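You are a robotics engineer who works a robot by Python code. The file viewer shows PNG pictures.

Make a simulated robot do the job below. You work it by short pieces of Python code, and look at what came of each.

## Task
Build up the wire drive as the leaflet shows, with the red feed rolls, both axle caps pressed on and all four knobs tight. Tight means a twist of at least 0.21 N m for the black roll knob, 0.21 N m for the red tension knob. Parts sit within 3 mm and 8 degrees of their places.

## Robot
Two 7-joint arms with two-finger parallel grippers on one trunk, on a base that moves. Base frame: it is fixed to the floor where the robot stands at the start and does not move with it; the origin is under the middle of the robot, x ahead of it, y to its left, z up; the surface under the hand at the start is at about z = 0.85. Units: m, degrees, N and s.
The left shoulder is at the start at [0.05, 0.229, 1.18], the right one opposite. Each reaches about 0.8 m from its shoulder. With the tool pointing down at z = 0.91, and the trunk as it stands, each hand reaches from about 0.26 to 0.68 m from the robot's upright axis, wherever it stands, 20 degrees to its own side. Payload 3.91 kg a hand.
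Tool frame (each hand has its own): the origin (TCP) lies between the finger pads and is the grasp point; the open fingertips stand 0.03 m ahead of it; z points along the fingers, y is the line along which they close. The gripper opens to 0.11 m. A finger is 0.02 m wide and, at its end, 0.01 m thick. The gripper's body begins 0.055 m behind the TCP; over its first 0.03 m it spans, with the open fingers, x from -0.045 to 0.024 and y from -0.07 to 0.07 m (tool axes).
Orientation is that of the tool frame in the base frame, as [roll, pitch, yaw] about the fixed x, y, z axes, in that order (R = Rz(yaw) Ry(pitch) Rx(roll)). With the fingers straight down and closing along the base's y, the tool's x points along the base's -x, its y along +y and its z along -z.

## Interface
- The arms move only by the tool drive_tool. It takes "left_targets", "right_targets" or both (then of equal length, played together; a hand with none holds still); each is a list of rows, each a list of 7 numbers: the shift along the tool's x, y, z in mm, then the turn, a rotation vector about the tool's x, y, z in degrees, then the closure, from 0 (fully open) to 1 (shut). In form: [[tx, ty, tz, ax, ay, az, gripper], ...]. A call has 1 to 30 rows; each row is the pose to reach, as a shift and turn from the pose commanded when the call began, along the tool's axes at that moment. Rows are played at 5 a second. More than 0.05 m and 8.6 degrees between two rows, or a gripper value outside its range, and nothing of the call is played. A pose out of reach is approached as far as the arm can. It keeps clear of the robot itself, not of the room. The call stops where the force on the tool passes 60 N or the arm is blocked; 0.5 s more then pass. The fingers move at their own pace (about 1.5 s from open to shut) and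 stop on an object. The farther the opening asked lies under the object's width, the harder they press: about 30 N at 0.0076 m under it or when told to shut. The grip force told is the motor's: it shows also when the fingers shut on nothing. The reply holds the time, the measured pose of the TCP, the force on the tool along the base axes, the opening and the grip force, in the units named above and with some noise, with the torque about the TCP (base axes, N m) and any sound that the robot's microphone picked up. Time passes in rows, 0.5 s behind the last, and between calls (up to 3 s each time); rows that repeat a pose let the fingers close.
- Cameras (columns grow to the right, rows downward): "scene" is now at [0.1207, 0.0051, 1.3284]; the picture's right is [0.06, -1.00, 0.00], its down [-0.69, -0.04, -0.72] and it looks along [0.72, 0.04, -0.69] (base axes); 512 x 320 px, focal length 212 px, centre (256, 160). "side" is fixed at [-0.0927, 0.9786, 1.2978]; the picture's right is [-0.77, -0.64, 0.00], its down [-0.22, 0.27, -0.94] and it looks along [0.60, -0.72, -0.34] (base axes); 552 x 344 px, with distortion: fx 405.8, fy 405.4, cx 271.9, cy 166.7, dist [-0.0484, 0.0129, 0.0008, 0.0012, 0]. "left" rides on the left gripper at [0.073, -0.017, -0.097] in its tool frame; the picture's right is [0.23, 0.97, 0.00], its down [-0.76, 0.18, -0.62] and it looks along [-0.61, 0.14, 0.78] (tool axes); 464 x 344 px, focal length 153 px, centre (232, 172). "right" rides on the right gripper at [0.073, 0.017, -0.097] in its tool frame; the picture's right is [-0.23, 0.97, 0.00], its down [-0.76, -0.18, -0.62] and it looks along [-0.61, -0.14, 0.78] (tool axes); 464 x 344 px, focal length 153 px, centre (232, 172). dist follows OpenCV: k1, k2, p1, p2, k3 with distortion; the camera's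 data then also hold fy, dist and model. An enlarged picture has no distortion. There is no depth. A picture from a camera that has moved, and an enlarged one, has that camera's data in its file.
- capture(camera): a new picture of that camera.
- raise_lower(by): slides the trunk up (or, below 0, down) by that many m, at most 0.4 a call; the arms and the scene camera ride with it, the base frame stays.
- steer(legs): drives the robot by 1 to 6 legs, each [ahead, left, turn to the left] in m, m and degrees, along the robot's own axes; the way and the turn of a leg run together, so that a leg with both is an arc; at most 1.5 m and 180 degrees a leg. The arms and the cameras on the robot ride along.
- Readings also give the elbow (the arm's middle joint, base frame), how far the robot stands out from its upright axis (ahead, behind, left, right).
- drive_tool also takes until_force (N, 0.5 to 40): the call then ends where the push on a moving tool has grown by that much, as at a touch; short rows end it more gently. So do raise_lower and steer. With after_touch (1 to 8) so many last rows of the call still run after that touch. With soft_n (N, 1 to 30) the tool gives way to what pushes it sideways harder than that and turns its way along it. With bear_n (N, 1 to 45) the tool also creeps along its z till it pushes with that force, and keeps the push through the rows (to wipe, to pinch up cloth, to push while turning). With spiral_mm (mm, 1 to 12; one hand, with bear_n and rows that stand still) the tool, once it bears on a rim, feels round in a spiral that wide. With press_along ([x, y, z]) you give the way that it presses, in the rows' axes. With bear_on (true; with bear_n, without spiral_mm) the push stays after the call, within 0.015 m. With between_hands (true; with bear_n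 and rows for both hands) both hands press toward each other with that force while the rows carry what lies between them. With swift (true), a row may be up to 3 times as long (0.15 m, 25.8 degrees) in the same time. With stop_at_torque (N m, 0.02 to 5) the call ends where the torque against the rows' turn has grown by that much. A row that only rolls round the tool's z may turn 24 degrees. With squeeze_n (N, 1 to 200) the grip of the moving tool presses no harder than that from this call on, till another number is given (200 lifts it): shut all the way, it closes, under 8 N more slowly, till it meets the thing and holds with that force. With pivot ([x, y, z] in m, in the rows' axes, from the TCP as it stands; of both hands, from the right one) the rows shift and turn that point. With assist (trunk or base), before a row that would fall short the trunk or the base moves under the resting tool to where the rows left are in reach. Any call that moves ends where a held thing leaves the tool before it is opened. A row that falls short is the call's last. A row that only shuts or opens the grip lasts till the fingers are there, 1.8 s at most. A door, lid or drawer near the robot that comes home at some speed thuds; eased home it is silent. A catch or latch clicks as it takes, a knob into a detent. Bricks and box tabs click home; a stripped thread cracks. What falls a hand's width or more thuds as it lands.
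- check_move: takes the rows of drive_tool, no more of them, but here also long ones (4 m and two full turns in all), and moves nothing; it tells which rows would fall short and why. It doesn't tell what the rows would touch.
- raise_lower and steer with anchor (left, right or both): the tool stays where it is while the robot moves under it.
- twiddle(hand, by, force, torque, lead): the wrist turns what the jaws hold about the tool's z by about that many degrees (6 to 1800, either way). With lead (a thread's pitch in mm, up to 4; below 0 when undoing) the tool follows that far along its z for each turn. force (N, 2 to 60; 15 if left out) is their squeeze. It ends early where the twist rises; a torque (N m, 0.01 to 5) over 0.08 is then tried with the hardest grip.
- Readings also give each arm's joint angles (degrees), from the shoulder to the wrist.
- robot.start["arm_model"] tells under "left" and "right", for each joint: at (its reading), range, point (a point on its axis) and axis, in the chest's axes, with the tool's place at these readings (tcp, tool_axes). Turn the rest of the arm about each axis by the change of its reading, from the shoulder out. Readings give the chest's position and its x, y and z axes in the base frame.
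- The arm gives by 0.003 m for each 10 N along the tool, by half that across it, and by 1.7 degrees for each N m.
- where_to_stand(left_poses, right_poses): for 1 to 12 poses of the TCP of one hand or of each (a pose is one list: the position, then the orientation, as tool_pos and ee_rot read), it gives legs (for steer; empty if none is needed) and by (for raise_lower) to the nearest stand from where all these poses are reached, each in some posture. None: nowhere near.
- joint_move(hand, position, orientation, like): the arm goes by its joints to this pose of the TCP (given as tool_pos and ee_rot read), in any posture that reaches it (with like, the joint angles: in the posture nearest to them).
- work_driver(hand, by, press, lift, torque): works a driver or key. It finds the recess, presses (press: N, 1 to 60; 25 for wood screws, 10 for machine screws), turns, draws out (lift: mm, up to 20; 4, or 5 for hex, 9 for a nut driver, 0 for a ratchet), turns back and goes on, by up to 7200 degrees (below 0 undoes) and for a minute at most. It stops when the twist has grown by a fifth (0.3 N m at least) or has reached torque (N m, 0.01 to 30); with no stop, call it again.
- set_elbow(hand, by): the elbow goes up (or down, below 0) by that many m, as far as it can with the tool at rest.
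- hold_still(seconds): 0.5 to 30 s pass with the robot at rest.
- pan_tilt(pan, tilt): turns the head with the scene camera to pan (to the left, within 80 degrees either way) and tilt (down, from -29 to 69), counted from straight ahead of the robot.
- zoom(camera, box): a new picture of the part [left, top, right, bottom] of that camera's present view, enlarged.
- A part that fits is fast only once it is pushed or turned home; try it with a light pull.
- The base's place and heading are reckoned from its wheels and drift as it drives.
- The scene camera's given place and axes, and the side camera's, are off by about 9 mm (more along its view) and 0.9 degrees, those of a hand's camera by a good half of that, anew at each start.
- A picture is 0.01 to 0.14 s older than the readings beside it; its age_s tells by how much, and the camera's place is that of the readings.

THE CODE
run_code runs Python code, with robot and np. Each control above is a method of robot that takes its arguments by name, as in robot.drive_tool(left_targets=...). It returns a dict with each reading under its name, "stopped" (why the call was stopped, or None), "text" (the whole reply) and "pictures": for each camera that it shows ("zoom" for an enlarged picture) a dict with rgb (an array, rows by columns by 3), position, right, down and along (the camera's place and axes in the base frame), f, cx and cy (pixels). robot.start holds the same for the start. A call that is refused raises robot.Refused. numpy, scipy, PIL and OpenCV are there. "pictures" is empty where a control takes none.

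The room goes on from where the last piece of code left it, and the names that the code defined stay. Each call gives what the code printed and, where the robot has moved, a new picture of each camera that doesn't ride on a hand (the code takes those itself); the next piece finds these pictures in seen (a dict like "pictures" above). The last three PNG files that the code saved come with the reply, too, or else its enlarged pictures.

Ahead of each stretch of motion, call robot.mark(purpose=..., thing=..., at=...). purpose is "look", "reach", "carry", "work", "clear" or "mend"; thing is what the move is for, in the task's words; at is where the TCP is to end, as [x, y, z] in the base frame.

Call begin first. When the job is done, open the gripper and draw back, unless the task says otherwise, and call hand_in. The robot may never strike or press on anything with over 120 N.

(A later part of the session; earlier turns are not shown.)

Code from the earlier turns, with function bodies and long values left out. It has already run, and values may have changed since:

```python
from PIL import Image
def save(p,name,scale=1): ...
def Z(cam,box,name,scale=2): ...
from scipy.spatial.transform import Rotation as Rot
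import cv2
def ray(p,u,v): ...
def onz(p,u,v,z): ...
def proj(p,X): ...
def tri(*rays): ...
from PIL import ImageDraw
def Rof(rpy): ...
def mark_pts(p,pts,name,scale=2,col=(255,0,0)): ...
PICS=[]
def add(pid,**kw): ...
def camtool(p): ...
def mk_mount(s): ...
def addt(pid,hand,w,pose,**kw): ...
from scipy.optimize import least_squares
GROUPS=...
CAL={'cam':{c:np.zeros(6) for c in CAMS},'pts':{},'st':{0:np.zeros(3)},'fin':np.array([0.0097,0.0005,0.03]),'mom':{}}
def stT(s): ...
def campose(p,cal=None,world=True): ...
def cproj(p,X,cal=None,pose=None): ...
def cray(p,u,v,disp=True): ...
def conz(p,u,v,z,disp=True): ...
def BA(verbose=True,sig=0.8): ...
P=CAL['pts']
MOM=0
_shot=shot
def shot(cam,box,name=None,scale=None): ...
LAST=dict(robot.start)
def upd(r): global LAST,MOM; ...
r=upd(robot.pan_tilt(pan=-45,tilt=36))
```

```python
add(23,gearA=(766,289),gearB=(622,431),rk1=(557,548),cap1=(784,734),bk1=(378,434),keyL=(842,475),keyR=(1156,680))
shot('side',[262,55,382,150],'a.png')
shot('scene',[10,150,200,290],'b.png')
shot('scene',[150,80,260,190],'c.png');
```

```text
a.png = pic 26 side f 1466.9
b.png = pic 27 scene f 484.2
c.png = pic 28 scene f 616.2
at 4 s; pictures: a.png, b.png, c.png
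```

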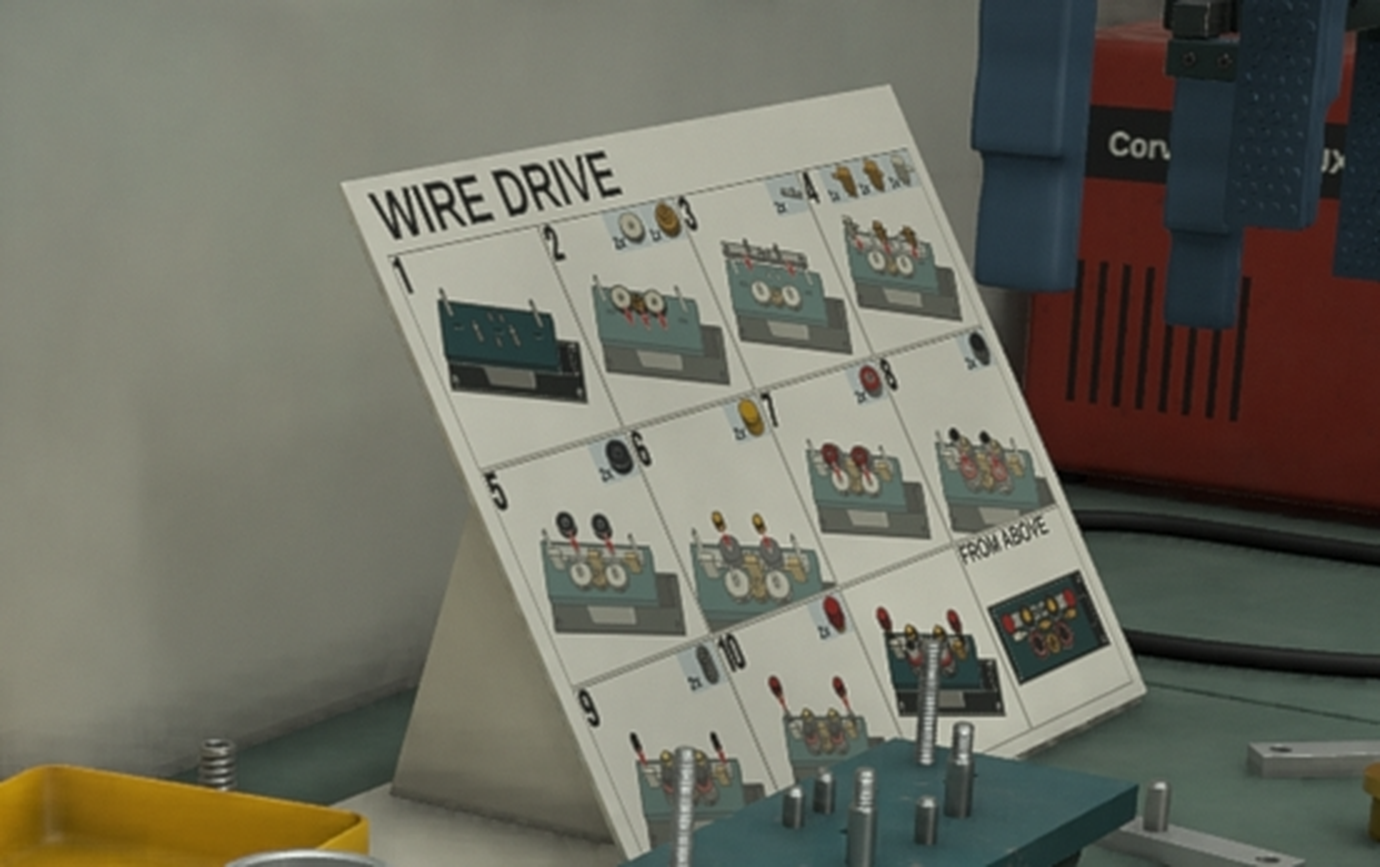

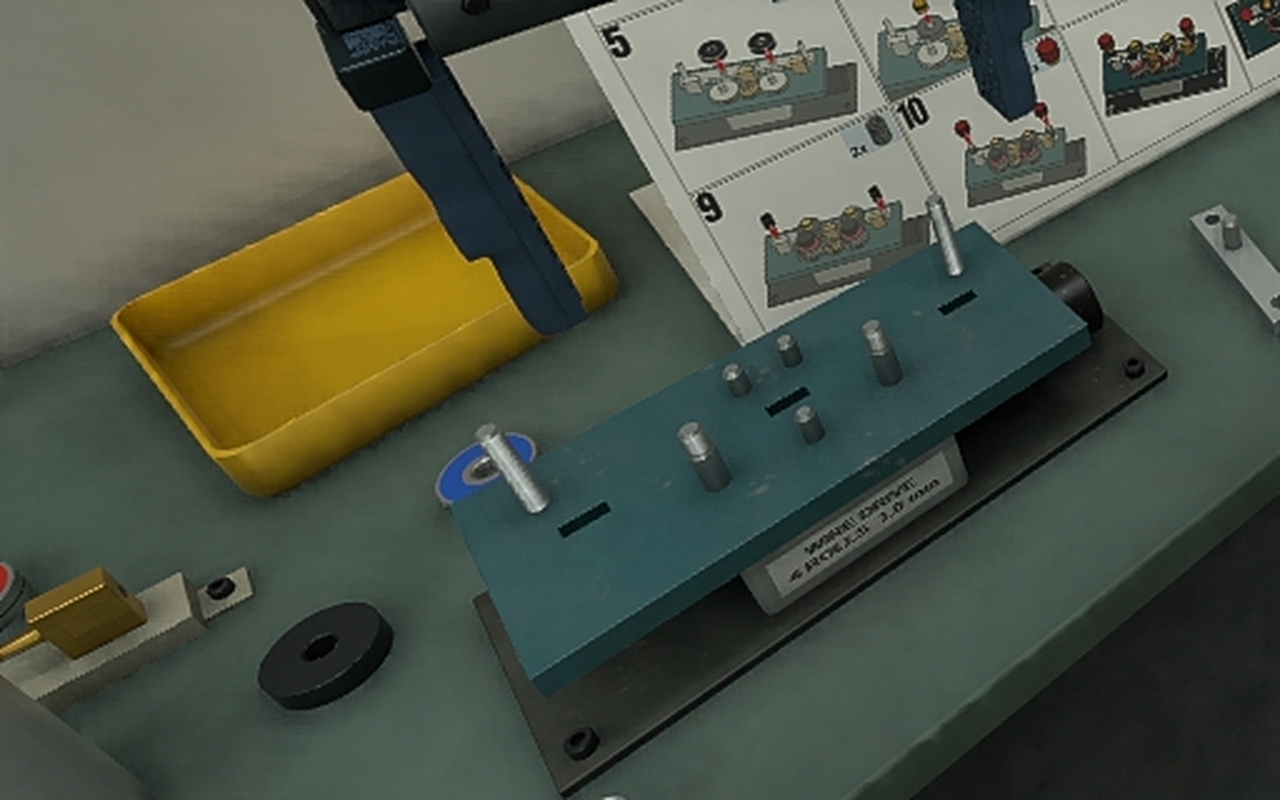

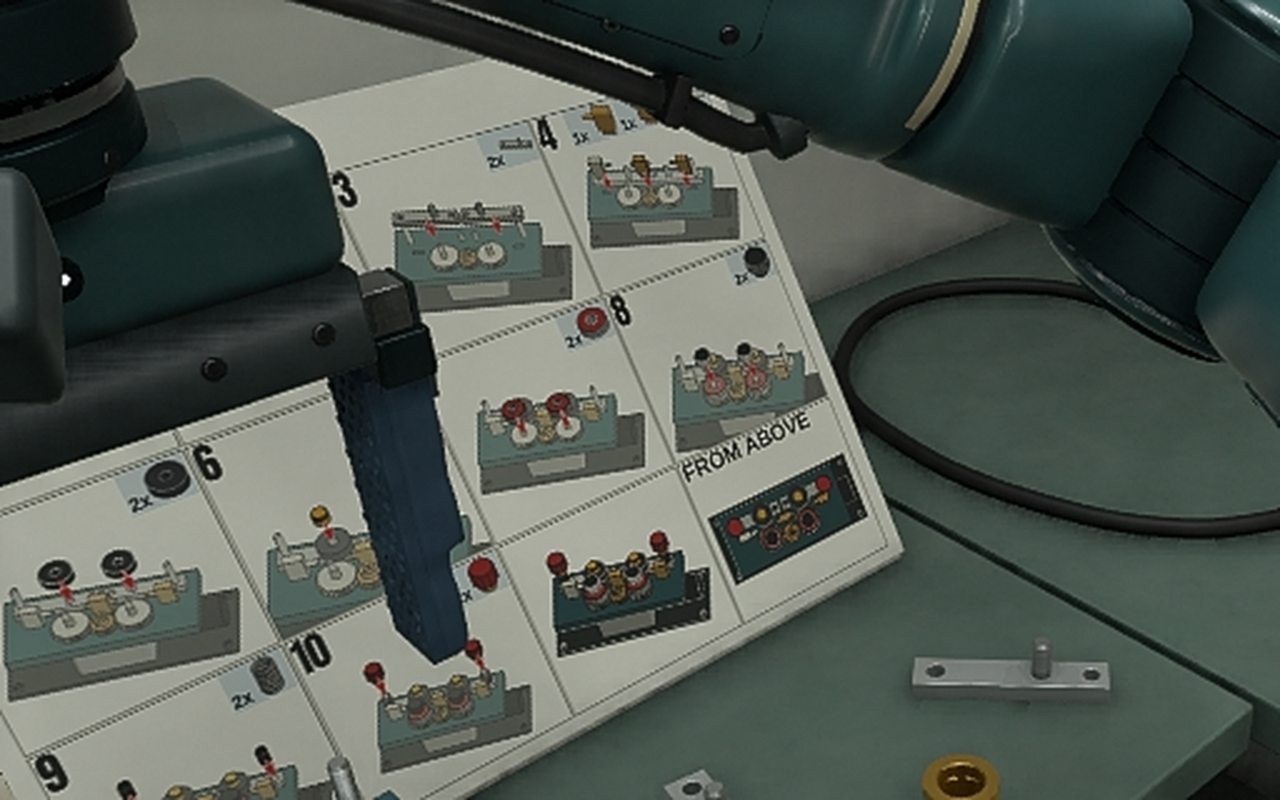

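```python
add(27,pFL=(531,681),pBL=(452,503),pBR=(974,222),pFR=(1090,329),studL=(487,432),studR=(934,199),shL=(690,430),shR=(871,326),pin=(805,412),pvL=(733,370),pvR=(786,340),boltFL=(580,741),boltFR=(1136,365),pr2=(322,647),gbR=(219,586),l1p=(1212,219))
add(28,l2s=(935,670),l2p=(1091,675),l2a=(1042,642),bush=(962,778),l1p=(692,789))
BA()
p0=dict(PICS[0]); p0.update(f=564.9,cx=-61.3,cy=280.0,scale=2)
TL=tri(cray(p0,138,42),cray(PICS[26],341,182)); TR=tri(cray(p0,918,65),cray(PICS[26],890,85)); BR=tri(cray(p0,800,600),cray(PICS[26],1147,692))
print(TL,TR,BR)
print('strut rear',conz(PICS[26],392,795,0.854),'strut front',conz(PICS[26],610,843,0.854))
print('wall line',conz(PICS[26],418,688,0.851),conz(PICS[26],240,745,0.851),conz(PICS[27],610,122,.851),conz(PICS[27],5,368,.851))
print('base plate corner',conz(PICS[27],629,192,0.854))
print('spring2',conz(PICS[26],217,744,0.8731))
print('tray',[conz(PICS[27],*q,0.881) for q in[(112,320),(222,456),(598,245)]])
print('bench right end',conz(PICS[28],1252,706,.851),conz(PICS[28],890,502,.851))
```

```text
rms px 0.3560771903064954
   (27, 'pFR', array([-1.0621, -1.4866]))
   (6, 'bk1', array([-0.409 ,  1.3976]))
   (0, 'boltFL', array([0.0586, 1.3856]))
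   (14, ('left', 1, -1), array([-1.3071,  0.2606]))
   (27, 'pBL', array([-0.4136,  1.2562]))
   (0, 'boltFR', array([0.8579, 0.9702]))
scene [ 1.2  3.5 -0.5] [ 0.45  0.66 -0.86] sd [0.7 0.9 0.8] [0.09 0.09 0.07]
side [-5.9 -1.6  0.9] [-0.27 -0.21 -0.21] sd [1.6 1.4 2.9] [0.07 0.08 0.08]
left [-4.9 -5.  -1.8] [0.15 0.08 0.26] sd [0.3 0.6 0.7] [0.13 0.11 0.07]
right [-7.   4.7  7.5] [ 0.28 -0.16 -0.27] sd [0.3 0.6 0.7] [0.15 0.11 0.06]
fin [0.0096 0.0007 0.0299] st {0: array([0., 0., 0.])}
(array([ 0.7641, -0.1039,  1.1147]), [np.float64(0.0), np.float64(0.0)]) (array([ 0.7773, -0.524 ,  1.1145]), [np.float64(0.1), np.float64(0.1)]) (array([ 0.6283, -0.5305,  0.8548]), [np.float64(0.5), np.float64(0.5)])
strut rear [ 0.7944 -0.1818  0.854 ] strut front [ 0.6882 -0.186   0.854 ]
wall line [ 0.8938 -0.3314  0.851 ] [ 0.8965 -0.2061  0.851 ] [ 0.8908 -0.1149  0.851 ] [0.8807 0.156  0.851 ]
base plate corner [ 0.807  -0.1029  0.854 ]
spring2 [ 0.8562 -0.1425  0.8731]
tray [array([0.8375, 0.1053, 0.881 ]), array([0.7023, 0.0773, 0.881 ]), array([ 0.7336, -0.0766,  0.881 ])]
bench right end [ 0.4151 -0.5661  0.851 ] [ 0.6754 -0.5593  0.851 ]
at 4 s; pictures: none, as the robot has not moved
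```

```python
for x in(0.62,0.66,0.70,0.74,0.78,0.82):
    r=robot.where_to_stand(left_poses=[[x,0.229,0.95,180,0,180]],right_poses=[[x,-0.229+0.2,0.95,180,0,180]]); print(x,r['text'].replace('\n',' '))
for x in(0.62,0.66,0.70,0.74,0.78,0.82):
    r=robot.where_to_stand(left_poses=[[x,0.229,1.2,180,0,180]],right_poses=[[x,-0.229,1.2,180,0,180]]); print(x,r['text'].replace('\n',' '))
```

```text
0.62 legs: [[0.075, 0.075, 0.0]] by: 0.0
0.66 legs: [[0.075, 0.075, 0.0]] by: 0.0
0.7 legs: None by: None
0.74 legs: None by: None
0.78 legs: None by: None
0.82 legs: None by: None
0.62 legs: [[0.075, 0.0, 0.0]] by: 0.1
0.66 legs: [[0.075, 0.0, 0.0]] by: 0.1
0.7 legs: None by: None
0.74 legs: None by: None
0.78 legs: None by: None
0.82 legs: None by: None
at 4 s; pictures: scene, side
```

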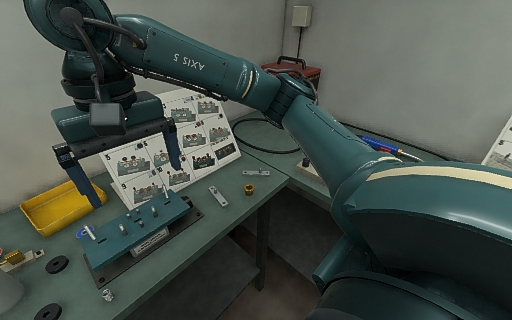

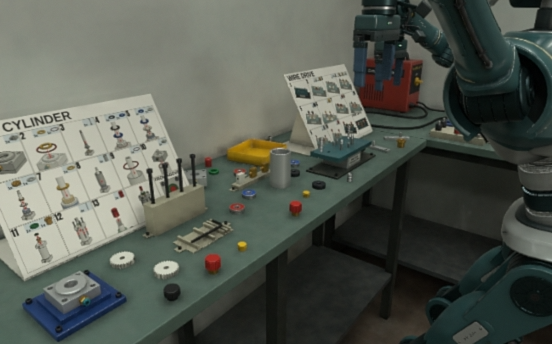

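```python
for h in('left','right'):
    p=robot.capture(camera=h)['pictures'][h]; p['cam']=h; print(h,camtool(p)[0],LAST[h+'_tool_pos'])
robot.mark(purpose='reach',thing='white gears',at=[0.35,0.70,1.2])
r=upd(robot.pan_tilt(pan=0,tilt=42))
r=upd(robot.steer(legs=[[0.055,0.50,0]])); STATION=1; CAL['st'][1]=np.zeros(3)
print(r['text'])
shot('scene',[60,70,330,240],'a.png')
shot('left',[130,110,350,250],'b.png')
shot('right',[150,80,420,250],'c.png');
```

```text
left [0.2895 0.1996 1.2003] [0.2899, 0.1998, 1.2008]
right [ 0.3985 -0.1184  1.1392] [0.3983, -0.1186, 1.1381]
clock: 10.0
left_tool_pos: [0.3435, 0.6942, 1.2015]
left_ee_rot: [-179.9, 0.1, -179.5]
left_wrist_force: [-0.2, 0.1, 0.6]
left_torque: [-0.02, -0.04, 0.02]
left_grip_width: 0.1098
left_finger_force: 0.0
left_joint angles: [-13.7, 133.1, 49.0, 124.2, -40.1, 86.5, -123.0]
left_elbow: [0.1681, 0.9392, 1.392]
right_tool_pos: [0.4551, 0.3752, 1.138]
right_ee_rot: [-180.0, 0.0, -179.5]
right_wrist_force: [-0.7, -0.2, 0.8]
right_torque: [0.0, 0.01, 0.02]
right_grip_width: 0.1101
right_finger_force: 0.0
right_joint angles: [92.0, 32.2, -64.2, 107.1, -79.7, 115.0, -102.5]
right_elbow: [0.3786, 0.1148, 1.199]
trunk travel left (down, up): [-0.4, 0.103]
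robot x, y, heading: [0.0516, 0.4943, 0.7]
stands out: [0.444, 0.295, 0.515, 0.447]
chest position: [0.0546, 0.4914, 1.1799]
chest axes: [[1.0, 0.0085, 0.0002], [-0.0085, 1.0, 0.0002], [-0.0002, -0.0002, 1.0]]
head pan, tilt: [-0.1, 42.1]
a.png = pic 29 scene f 398.7
b.png = pic 30 left f 322.8
c.png = pic 31 right f 263.0
at 10 s; pictures: scene, side, a.png, b.png, c.png
```

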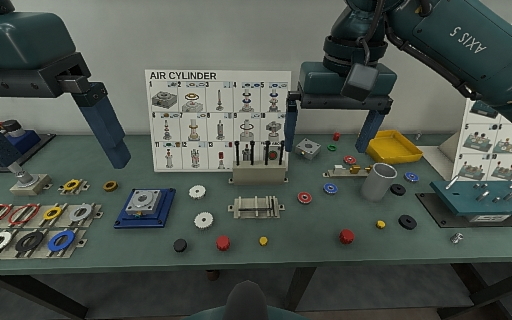

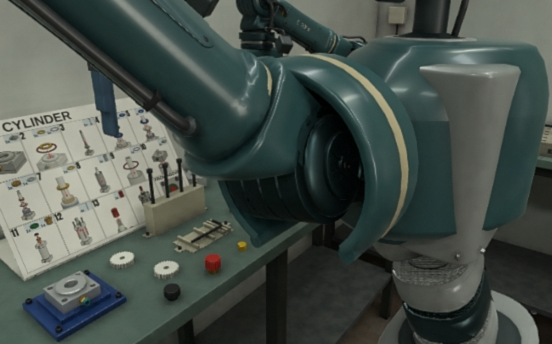

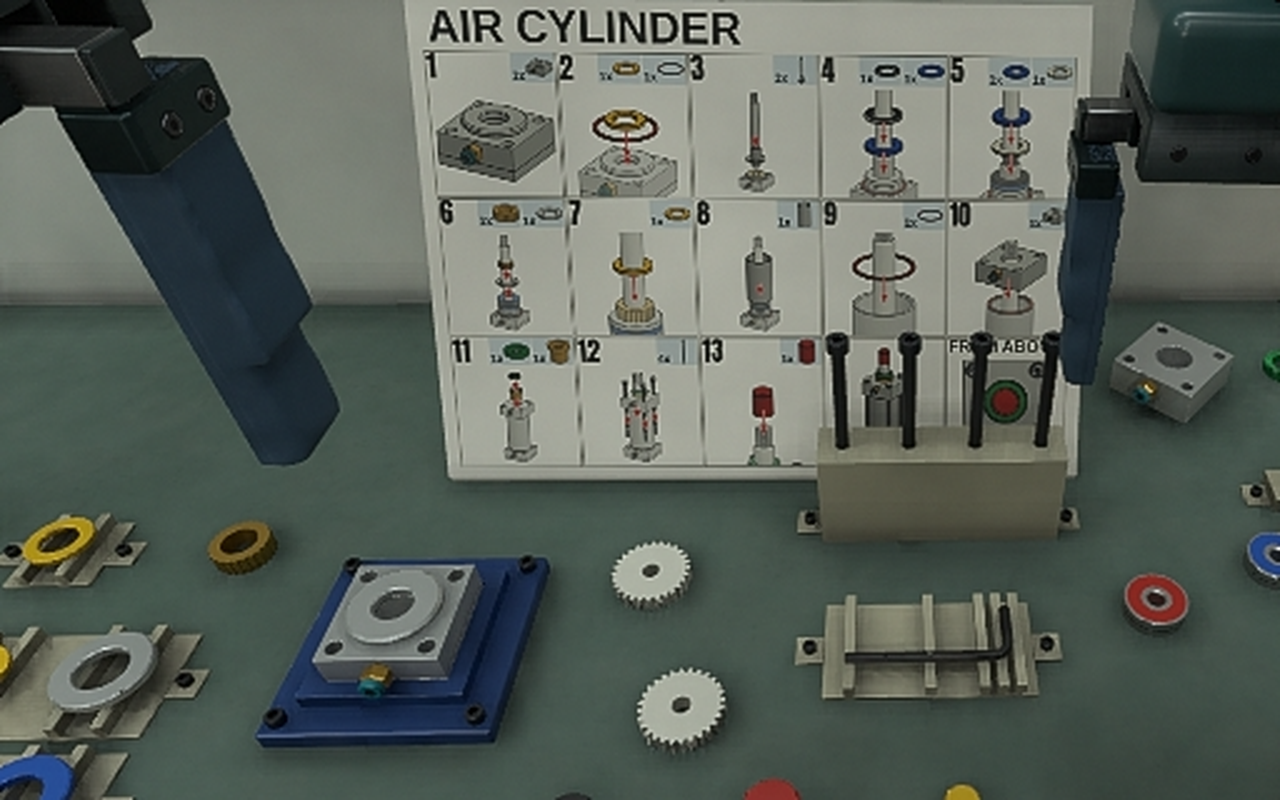

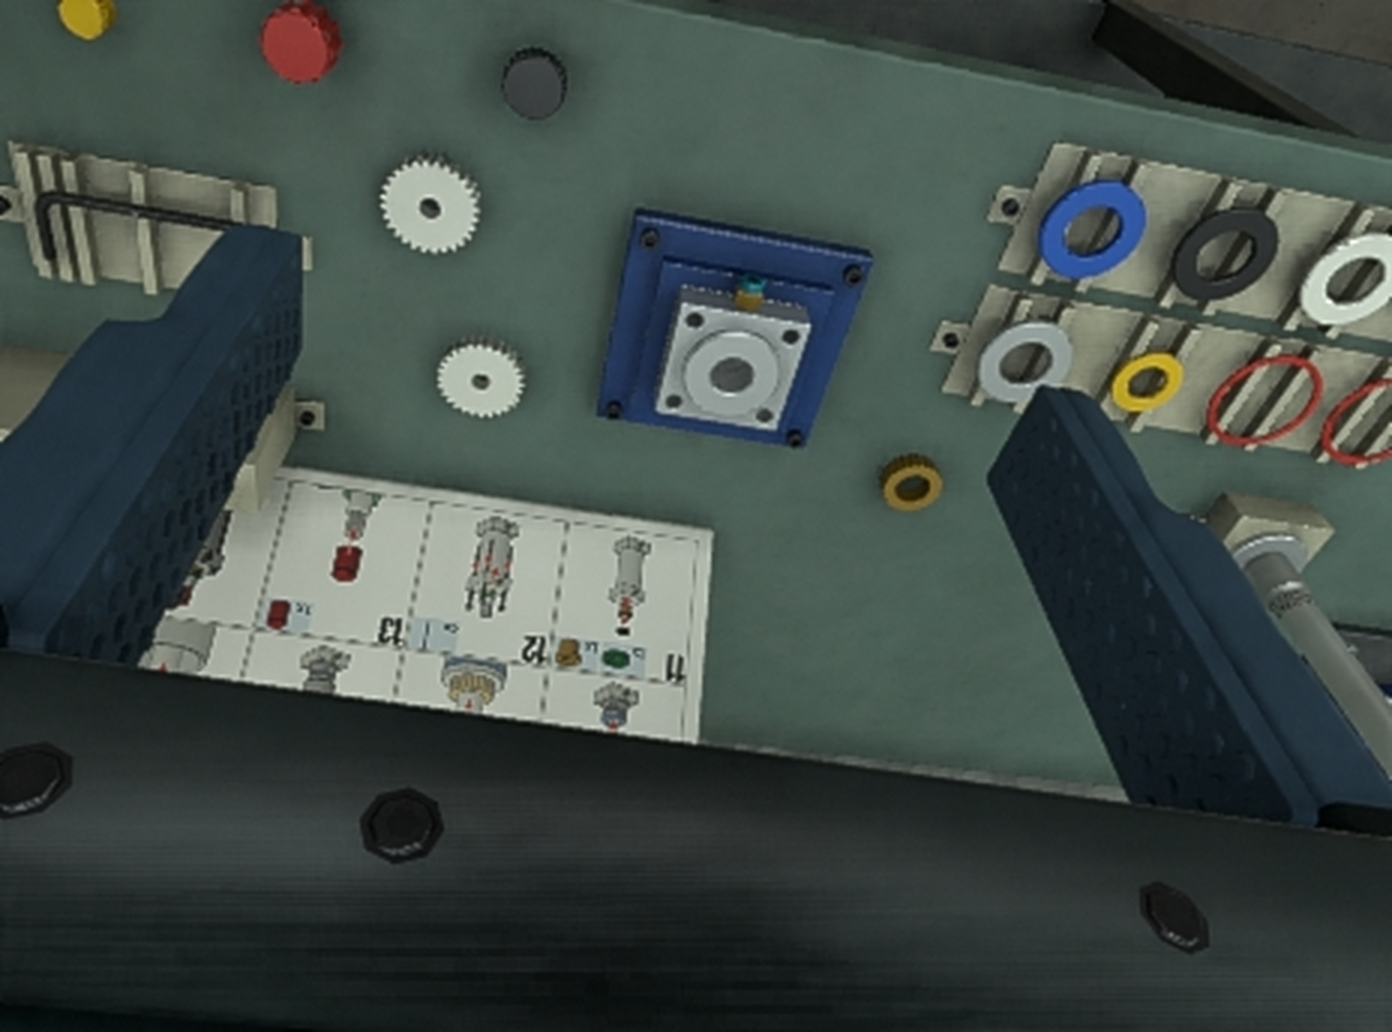

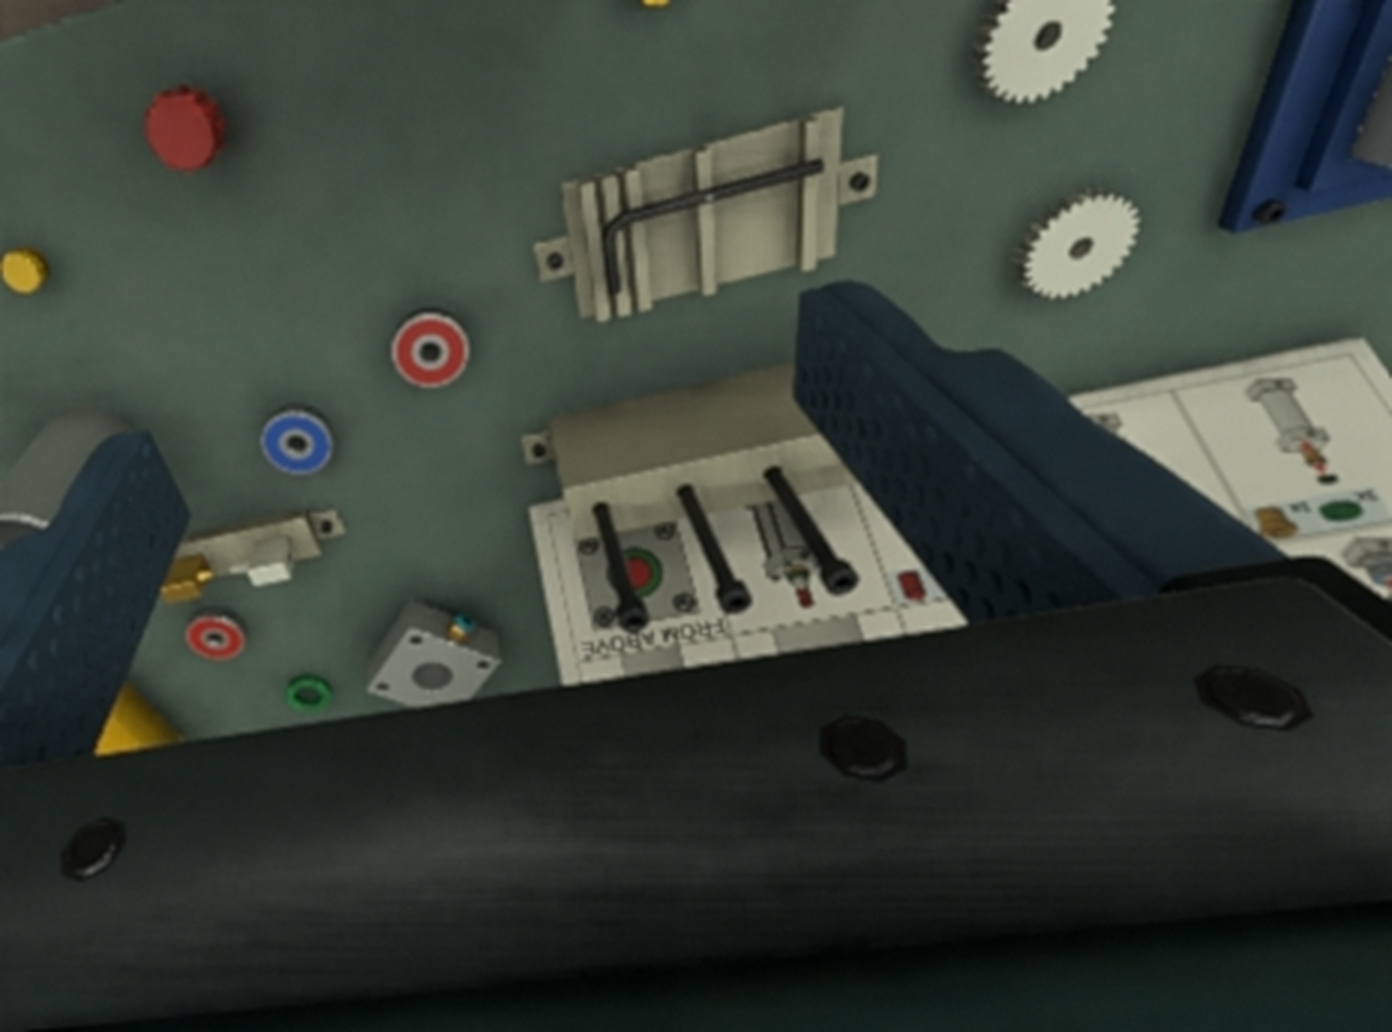

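```python
shot('scene',[390,105,476,159],'a.png')
shot('scene',[160,165,290,260],'b.png')
shot('scene',[300,130,440,240],'c.png');
```

```text
a.png = pic 32 scene f 1255.3
b.png = pic 33 scene f 713.5
c.png = pic 34 scene f 616.2
at 10 s; pictures: a.png, b.png, c.png
```

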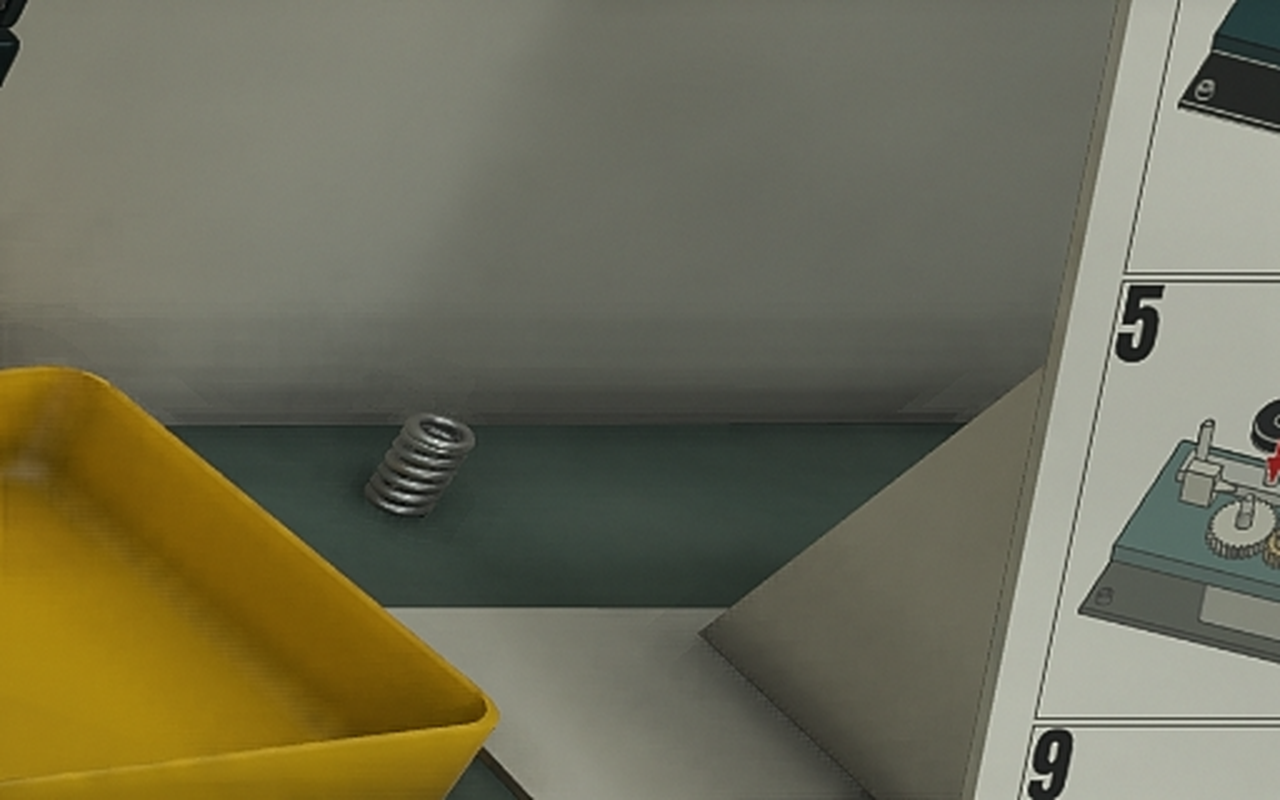

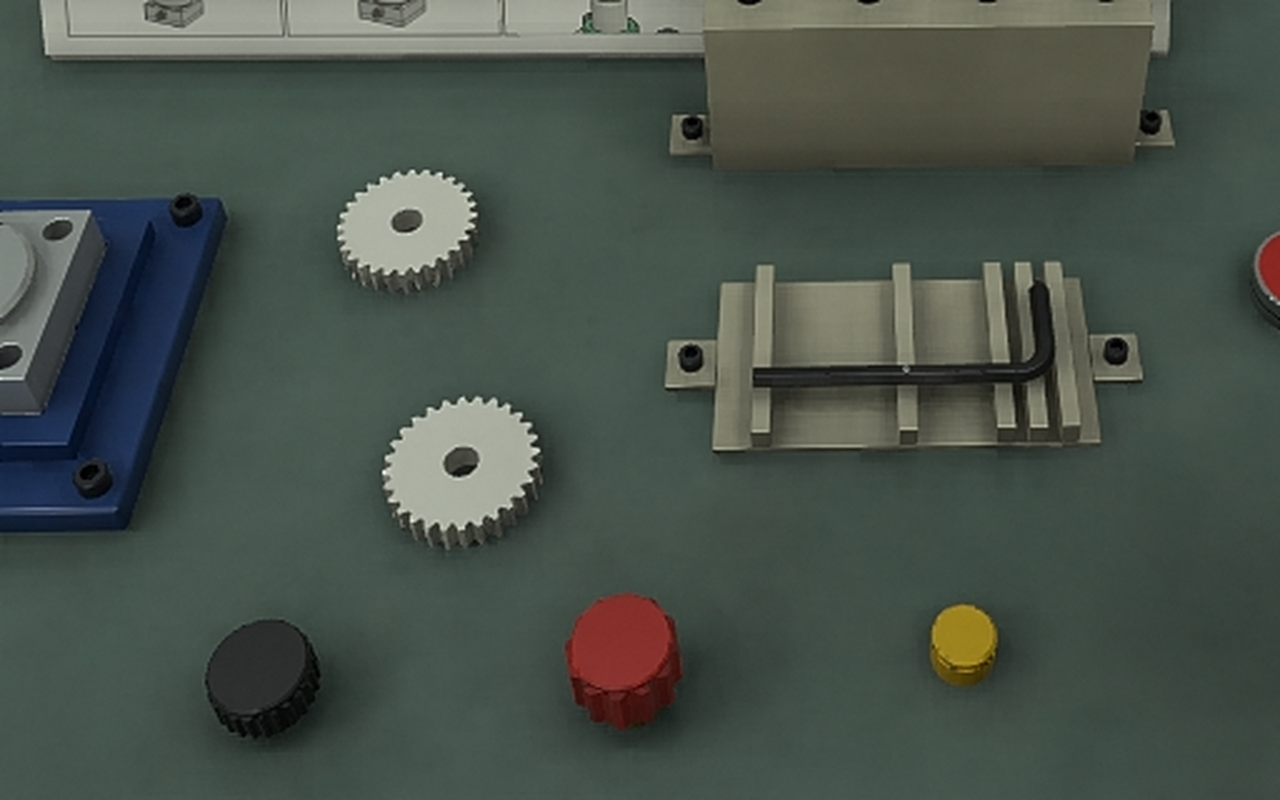

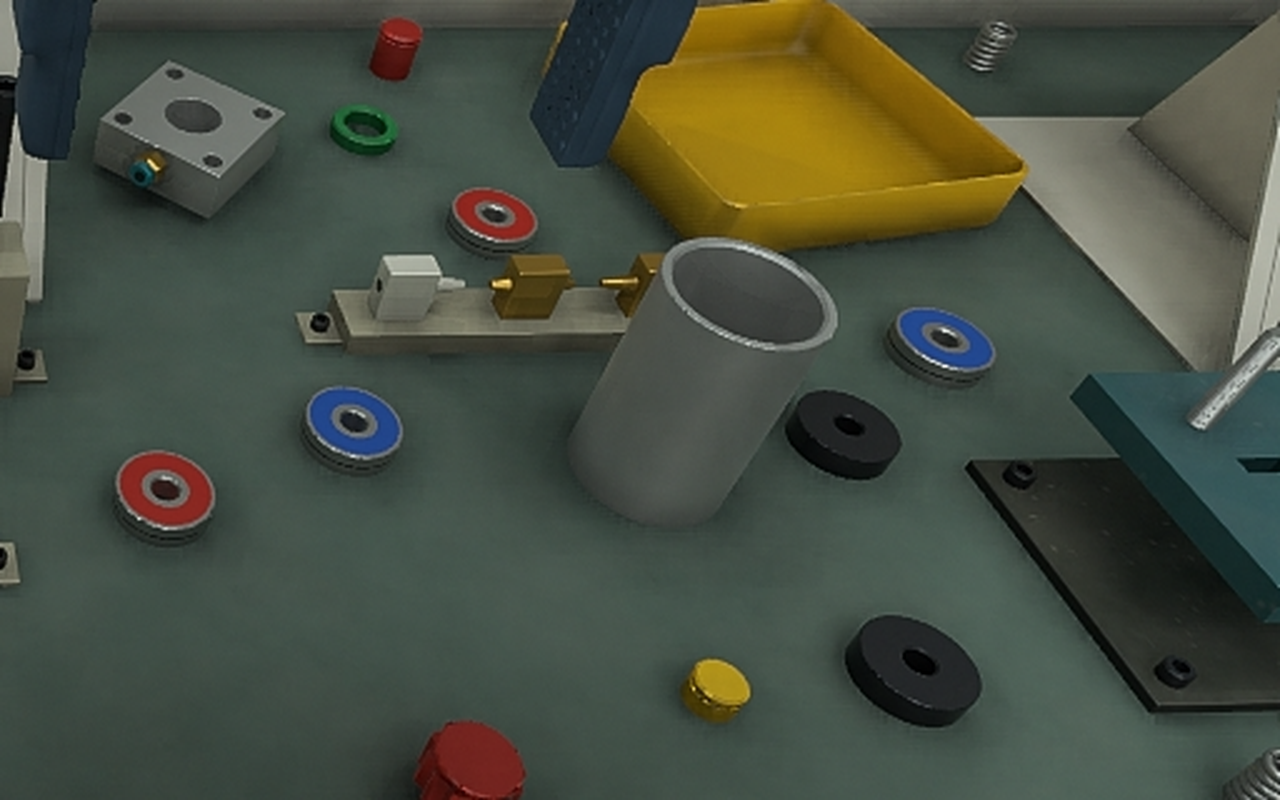

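```python
add(33,gearA=(407,220),gearB=(461,461),rk1=(622,641),cap1=(964,632),bk1=(259,667),keyL=(690,352),keyR=(1116,345),hbR=(1151,116),hbL=(692,123))
add(34,red1=(165,488),blue1=(354,420),red2=(495,213),pr1=(920,661),pr2=(850,425),cap2=(720,682),tube=(749,292),blue2=(946,337),gbL=(321,319),boltFL=(1179,668),pBL=(1089,374),spring2=(1000,30),wgBL=(382,255),wgBR=(433,255),wgFL=(391,276),wgFR=(443,276),mgBL=(511,255),mgBR=(561,255),mgFL=(522,276),mgFR=(573,276))
add(32,spring2=(440,433)); add(26,spring2=(217,744))
add(30,gearA=(481,381),gearB=(430,208),rk1=(300,48),bk1=(534,87),hbL=(307,418))
add(31,gearA=(1081,247),gearB=(1048,35),keyL=(860,183),keyR=(555,262),hbR=(539,451),red1=(430,351),blue1=(297,442),red2=(214,638),rk2=(180,133),cap2=(22,273),gbL=(326,527))
add(8,hbL=(432,158))
GROUPS.append(['spring1','spring2']); GROUPS[11].append('hbL')
BA()
for n in('gearA','gearB','bk1','rk1','cap1','red1','red2','spring2','pFL','pFR','studL','studR','shL','shR','mgBL','mgBR','mgFL','mgFR'): print(n,(P[n]*1000).round(1))
# gear size
for u,v in((384,472),(541,462),(470,396)): print(np.linalg.norm(conz(PICS[33],u,v,P['gearB'][2])-P['gearB']))
```

```text
rms px 0.37367571555680945
   (6, 'bk1', array([-0.712 ,  1.9034]))
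   (33, 'bk1', array([ 0.5346, -1.758 ]))
   (27, 'pFR', array([-1.0426, -1.4746]))
   (30, 'rk1', array([-1.2796, -0.8226]))
   (0, 'boltFL', array([0.0393, 1.4   ]))
   (27, 'pBL', array([-0.4501,  1.2751]))
scene [ 1.1  3.2 -0.6] [ 0.45  0.67 -0.86] sd [0.6 0.9 0.8] [0.09 0.07 0.06]
side [-6.6 -1.5  0.1] [-0.27 -0.19 -0.21] sd [1.5 1.3 2.4] [0.06 0.07 0.07]
left [-4.8 -4.8 -2. ] [0.22 0.05 0.26] sd [0.3 0.5 0.7] [0.12 0.1  0.07]
right [-7.   4.6  7.4] [ 0.26 -0.17 -0.26] sd [0.3 0.5 0.7] [0.13 0.1  0.06]
fin [0.0096 0.0007 0.0299] st {0: array([0., 0., 0.]), 1: array([-1.09, -0.55, -0.  ])}
gearA [564.4 652.6 859.8]
gearB [472.5 616.6 859.8]
bk1 [403.6 655.2 869.9]
rk1 [406.3 558.8 880. ]
cap1 [419.4 467.1 861.9]
red1 [548.8 349.5 861.4]
red2 [713.8 168.8 861.4]
spring2 [ 857.  -142.7  872.7]
pFL [472.    3.5 911.3]
pFR [ 481.  -219.9  911.3]
studL [547.5 -17.1 957.4]
studR [ 554.5 -192.8  957.4]
shL [510.  -70.8 944.7]
shR [ 513.  -142.7  944.7]
mgBL [655.3 189.8 889.1]
mgBR [655.6 168.3 889.1]
mgFL [644.  189.1 889.1]
mgFR [644.6 167.8 889.1]
0.022451100329078526
0.023926406589308655
0.022781016657753082
at 10 s; pictures: none, as the robot has not moved
```

```python
from scipy.spatial.transform import Slerp
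TABLE=0.8497
def Rd(yaw,tilt=0,taz=0):
    # fingers down, tool x at azimuth yaw; tilt leans the fingers toward azimuth taz
    R=Rof([180,0,yaw])
    if tilt:
        ax=np.array([np.sin(np.radians(taz)),-np.cos(np.radians(taz)),0]); R=Rot.from_rotvec(ax*np.radians(tilt)).as_matrix()@R
    return R
def W(): return stT(CAL['st'][STATION])
def pose(h,r=None):
    r=r or LAST; A,b=W(); return A@np.array(r[h+'_tool_pos'])+b, A@Rof(r[h+'_ee_rot'])
def toodo(X): A,b=W(); return A.T@(np.array(X)-b)
GRIP={'left':0.0,'right':0.0}
def g_of(w): return float(np.clip(1-w/0.11,0,1))
def timeline(h,way,start=None,v=0.22,w=40):
    T,R=start or pose(h); g=GRIP[h]; ts=[0];Ps=[T];Rs=[R];Gs=[g]
    for q in way:
        X=np.array(q.get('p',Ps[-1]),float)+np.array(q.get('d',[0,0,0]));Rn=q.get('R',Rs[-1]);gn=g_of(q['w']) if 'w' in q else q.get('g',Gs[-1])
        dt=max(np.linalg.norm(X-Ps[-1])/q.get('v',v),np.degrees(Rot.from_matrix(Rs[-1].T@Rn).magnitude())/q.get('om',w),q.get('t',0),1e-3)
        ts.append(ts[-1]+dt);Ps.append(X);Rs.append(Rn);Gs.append(gn)
    return np.array(ts),np.array(Ps),Rs,np.array(Gs)
def sample(tl,n,win,stretch=1.0):
    ts,Ps,Rs,Gs=tl; ts=ts*stretch; sl=Slerp(ts,Rot.from_matrix(np.array(Rs)))
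    k=np.linspace(0,win,21); wt=np.sin(np.pi*(np.arange(21)+.5)/21); wt/=wt.sum(); out=[]
    for i in range(1,n+1):
        tt=np.clip(i*0.2-k,0,ts[-1])
        X=np.array([np.interp(tt,ts,Ps[:,j])@wt for j in range(3)]); out.append((X,sl(tt).mean(wt).as_matrix(),float(np.interp(tt,ts,Gs)@wt)))
    return out
def torows(s,T,R): return [[*(R.T@(X-T)*1000).round(2).tolist(),*np.degrees(Rot.from_matrix(R.T@Rn).as_rotvec()).round(3).tolist(),round(min(1,max(0,g)),4)] for X,Rn,g in s]
def plan(win=0.5,start=None,v=0.22,w=40,**ways):
    tls={h:timeline(h,wy,(start or {}).get(h),v,w) for h,wy in ways.items()}
    n=int(np.ceil((max(t[0][-1] for t in tls.values())+win)/0.2-1e-6))
    S={h:sample(t,n,win) for h,t in tls.items()}
    return {h+'_targets':torows(S[h],tls[h][1][0],tls[h][2][0]) for h in tls},S
def brief(r,hs=('left','right')):
    print('t',r['clock'],'stopped:',r['stopped'])
    for h in hs:
        T,R=pose(h,r); print(' ',h,(T*1000).round(1),Rot.from_matrix(R).as_euler('xyz',degrees=True).round(1),'F',r[h+'_wrist_force'],'M',r[h+'_torque'],'w',r[h+'_grip_width'],'gf',r[h+'_finger_force'],'q',r[h+'_joint angles'],'elb',r[h+'_elbow'])
    std=('stopped','text','clock','pictures','trunk travel left (down, up)','robot x, y, heading','stands out','chest position','chest axes','head pan, tilt')
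    for k in r:
        if k not in std and not any(k==h+s for h in('left','right') for s in('_tool_pos','_ee_rot','_wrist_force','_torque','_grip_width','_finger_force','_joint angles','_elbow')): print('  *',k,':',r[k])
def chk(win=0.5,v=0.22,w=40,**ways):
    rows,S=plan(win,None,v,w,**ways); n=len(next(iter(rows.values())))
    if n>30:
        idx=np.linspace(0,n-1,30).round().astype(int); rows={k:[x[i] for i in idx] for k,x in rows.items()}
    r=robot.check_move(**rows); print(n,'rows:',r['text']); return r
def go(win=0.5,v=0.22,w=40,opts=None,quiet=False,**ways):
    rows,S=plan(win,None,v,w,**ways); n=len(next(iter(rows.values())))
    assert n<=30,n
    r=upd(robot.drive_tool(**rows,**(opts or {})))
    for h in ways: GRIP[h]=rows[h+'_targets'][-1][6]
    if not quiet: brief(r,tuple(ways))
    return r
def mk(purpose,thing,at): robot.mark(purpose=purpose,thing=thing,at=[round(float(x),4) for x in toodo(at)])
def at(n,z): return np.array([P[n][0],P[n][1],z])
ZG=TABLE+0.0315
chk(right=[dict(p=at('gearB',ZG+0.085),R=Rd(140),w=0.066),dict(p=at('gearB',ZG+0.03),v=0.1),dict(p=at('gearB',ZG),v=0.06)])
chk(left=[dict(p=at('gearA',ZG+0.085),R=Rd(-135),w=0.066),dict(p=at('gearA',ZG+0.03),v=0.1),dict(p=at('gearA',ZG),v=0.06)]);
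```

```text
15 rows: every row is in reach
16 rows: left hand would fall short: row 8, 9, 10, 11, 12, 13, 14, 15, 16 (row 8: joint 1, 2 at its end (1 is at the shoulder); short by 0.012 m and 1.0 degrees; another posture of the arm reaches the last pose; with assist the robot looks for a place from which the rows are in reach)
at 10 s; pictures: scene, side
```

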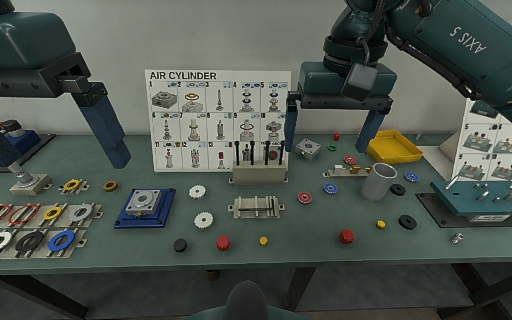

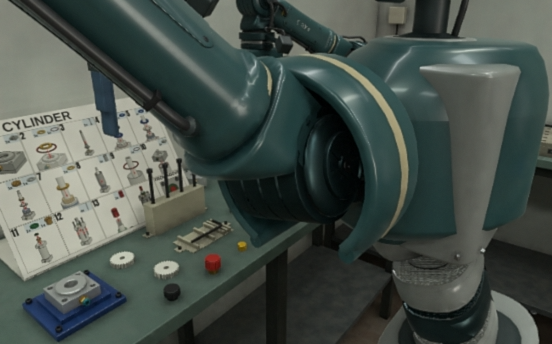

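```python
AM=robot.start['arm_model']
def fk(h,q,full=False):
    m=AM[h];R=np.eye(3);t=np.zeros(3);pts=[];axs=[]
    for i in range(7):
        a=np.array(m['axis'][i]);a=a/np.linalg.norm(a);p=np.array(m['point'][i])
        pts.append(R@p+t);axs.append(R@a)
        Ri=cv2.Rodrigues(a*np.radians(q[i]-m['at'][i]))[0]; t=t+R@(p-Ri@p);R=R@Ri
    T=R@np.array(m['tcp'])+t; Rt=R@np.array(m['tool_axes']).T
    return (T,Rt,np.array(pts),np.array(axs)) if full else (T,Rt)
def chest(r=None):
    r=r or LAST;A,b=W(); return A@np.array(r['chest position'])+b, A@np.array(r['chest axes']).T
def mkchest(x,y,hd=0,z=1.18): return np.array([x,y,z]),Rof([0,0,hd])
def ik(h,X,R,q0,ch=None,wq=0.02):
    c,C=ch or chest(); Xc=C.T@(np.array(X)-c);Rc=C.T@R; rg=np.array(AM[h]['range']); q0=np.array(q0,float)
    def f(q,wq):
        T,Rt=fk(h,q); return np.concatenate([(T-Xc)*1000,np.degrees(cv2.Rodrigues(Rt@Rc.T)[0].ravel())*4,(q-q0)*wq])
    s=least_squares(f,np.clip(q0,rg[:,0]+1.01,rg[:,1]-1.01),bounds=(rg[:,0]+1,rg[:,1]-1),args=(wq,))
    return s.x,np.linalg.norm(s.fun[:6])
for h in('left','right'):
    c,C=chest();T,R=fk(h,LAST[h+'_joint angles']);print(c+C@T,pose(h)[0])
X=at('gearA',1.06)
for yaw in(180,-150,-135,-90):
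  for q0 in([70,35,-55,90,-80,90,-100],[60,50,-40,90,-60,80,-60]):
    q,e=ik('left',X,Rd(yaw),q0); c,C=chest()
    path=[c+C@fk('left',np.array(LAST['left_joint angles'])*(1-s)+q*s)[0] for s in np.linspace(0,1,6)]
    print(yaw,q.round(0),round(e,2),'elbow',c+C@fk('left',q,True)[2][3]); 
print(np.array(path))
ch=mkchest(0.085,-0.03)
for nm,X in dict(shL=at('shL',0.945),shR=at('shR',0.96),studR=at('studR',0.97),bk1=at('bk1',0.89),red2=at('red2',0.882),wg=[0.647,0.234,0.91]).items():
    for yaw in(180,-90):
        q,e=ik('left',X,Rd(yaw),[70,35,-55,70,-80,80,-100],ch); print(nm,yaw,q.round(0),round(e,2))
```

```text
[0.342 0.693 1.201] [0.3425 0.6936 1.2015]
[0.4533 0.3752 1.1383] [0.454  0.3746 1.138 ]
180 [  85.   31.  -69.   86.  -96.  107. -127.] 0.01 elbow [0.3742 0.868  1.1617]
180 [  85.   32.  -70.   86.  -95.  107. -127.] 0.01 elbow [0.3739 0.869  1.1648]
-150 [ 84.  31. -68.  86. -97. 108. -98.] 0.0 elbow [0.3745 0.8673 1.1594]
-150 [ 85.  31. -70.  86. -96. 107. -97.] 0.01 elbow [0.3741 0.8685 1.1632]
-135 [ 84.  31. -68.  86. -97. 108. -83.] 0.0 elbow [0.3746 0.8668 1.1581]
-135 [ 85.  31. -70.  86. -96. 107. -82.] 0.01 elbow [0.3742 0.8682 1.1623]
-90 [ 83.  31. -66.  86. -98. 109. -38.] 0.01 elbow [0.3751 0.8651 1.1532]
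-90 [ 84.  31. -68.  86. -97. 108. -38.] 0.01 elbow [0.3745 0.8672 1.1592]
[[0.342  0.693  1.201 ]
 [0.3808 0.8161 1.2156]
 [0.411  0.884  1.1593]
 [0.4668 0.8548 1.0856]
 [0.5257 0.7559 1.0496]
 [0.5644 0.6526 1.06  ]]
shL 180 [  78.    8.  -83.   89. -102.   95. -100.] 0.0
shL -90 [  72.    7.  -77.   89. -108.  100.  -12.] 0.01
shR 180 [  81.   -6.  -84.   74. -101.   94. -101.] 0.01
shR -90 [  77.   -6.  -79.   74. -106.   98.  -12.] 0.01
studR 180 [  84.  -20.  -83.   48. -101.   93. -113.] 0.02
studR -90 [  82.  -20.  -80.   48. -104.   94.  -24.] 0.01
bk1 180 [  -6.  104.  -32.   88.  -90.   50. -171.] 78.89
bk1 -90 [  52.   89.  -72.   64.  -81.   72. -117.] 0.01
red2 180 [  76.   16.  -80.   38. -103.   83. -158.] 0.03
red2 -90 [  75.   15.  -77.   38. -106.   84.  -68.] 0.01
wg 180 [  73.   38.  -77.   71. -103.   89. -148.] 0.01
wg -90 [  70.   37.  -71.   71. -107.   91.  -59.] 0.01
at 10 s; pictures: none, as the robot has not moved
```

```python
def hshot(h,X,name=None,size=110):
    # enlarged picture of camera h round world point X
    p=dict(robot.capture(camera=h)['pictures'][h]); p.update(cam=h,st=STATION,mom=MOM)
    u,v=cproj(p,X); Hh,Ww=p['rgb'].shape[:2]; sw=size/2; sh=size*Hh/Ww/2
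    u=np.clip(u,sw,Ww-sw);v=np.clip(v,sh,Hh-sh)
    return shot(h,[u-sw,v-sh,u+sw,v+sh],name)
def overlay(p,name,pts=(),circ=(),lines=()):
    s=p['scale'];im=Image.fromarray(np.asarray(p['rgb']).astype(np.uint8)); im=im.resize((int(im.width*s),int(im.height*s)),Image.LANCZOS); d=ImageDraw.Draw(im)
    for X in pts:
        u,v=cproj(p,X)*s; d.line([u-7,v,u+7,v],fill=(255,0,255)); d.line([u,v-7,u,v+7],fill=(255,0,255))
    for X,rr in circ:
        a=np.linspace(0,2*np.pi,49); uv=cproj(p,np.array(X)+rr*np.c_[np.cos(a),np.sin(a),0*a])*s
        for u,v in uv: d.ellipse([u-1,v-1,u+1,v+1],fill=(0,255,255))
    for L in lines:
        uv=cproj(p,np.array(L))*s; d.line([tuple(x) for x in uv],fill=(0,255,255))
    im.save(name); print(name,'= pic',p['id'],p['cam'])
mk('reach','white gear',at('gearB',ZG))
r=go(right=[dict(p=at('gearB',ZG+0.10),R=Rd(140),w=0.066),dict(p=at('gearB',ZG+0.045),v=0.12)])
p=hshot('right',at('gearB',0.88),size=170); overlay(p,'a.png',[P[n] for n in('gearA','gearB','keyL','hbL','rk1')])
p=hshot('scene',at('gearB',0.885),size=100); overlay(p,'b.png',[P[n] for n in('gearA','gearB','keyL','hbL','rk1')])
p=hshot('side',at('gearB',0.885),size=140); overlay(p,'c.png',[P[n] for n in('gearA','gearB','keyL','hbL','rk1')])
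```

```text
t 12.6 stopped: None
  right [473.  618.  926.5] [-179.9    0.1  140. ] F [-0.2, -0.4, -0.2] M [0.01, 0.01, 0.0] w 0.0667 gf 0.0 q [85.9, -7.9, -97.7, 72.7, -91.8, 82.1, -58.4] elb [0.4108, 0.3274, 1.1597]
  * right joints allow a turn about the tool's z of : [230.0, -110.0]
a.png = pic 35 right
b.png = pic 36 scene
c.png = pic 37 side
at 13 s; pictures: scene, side, a.png, b.png, c.png
```

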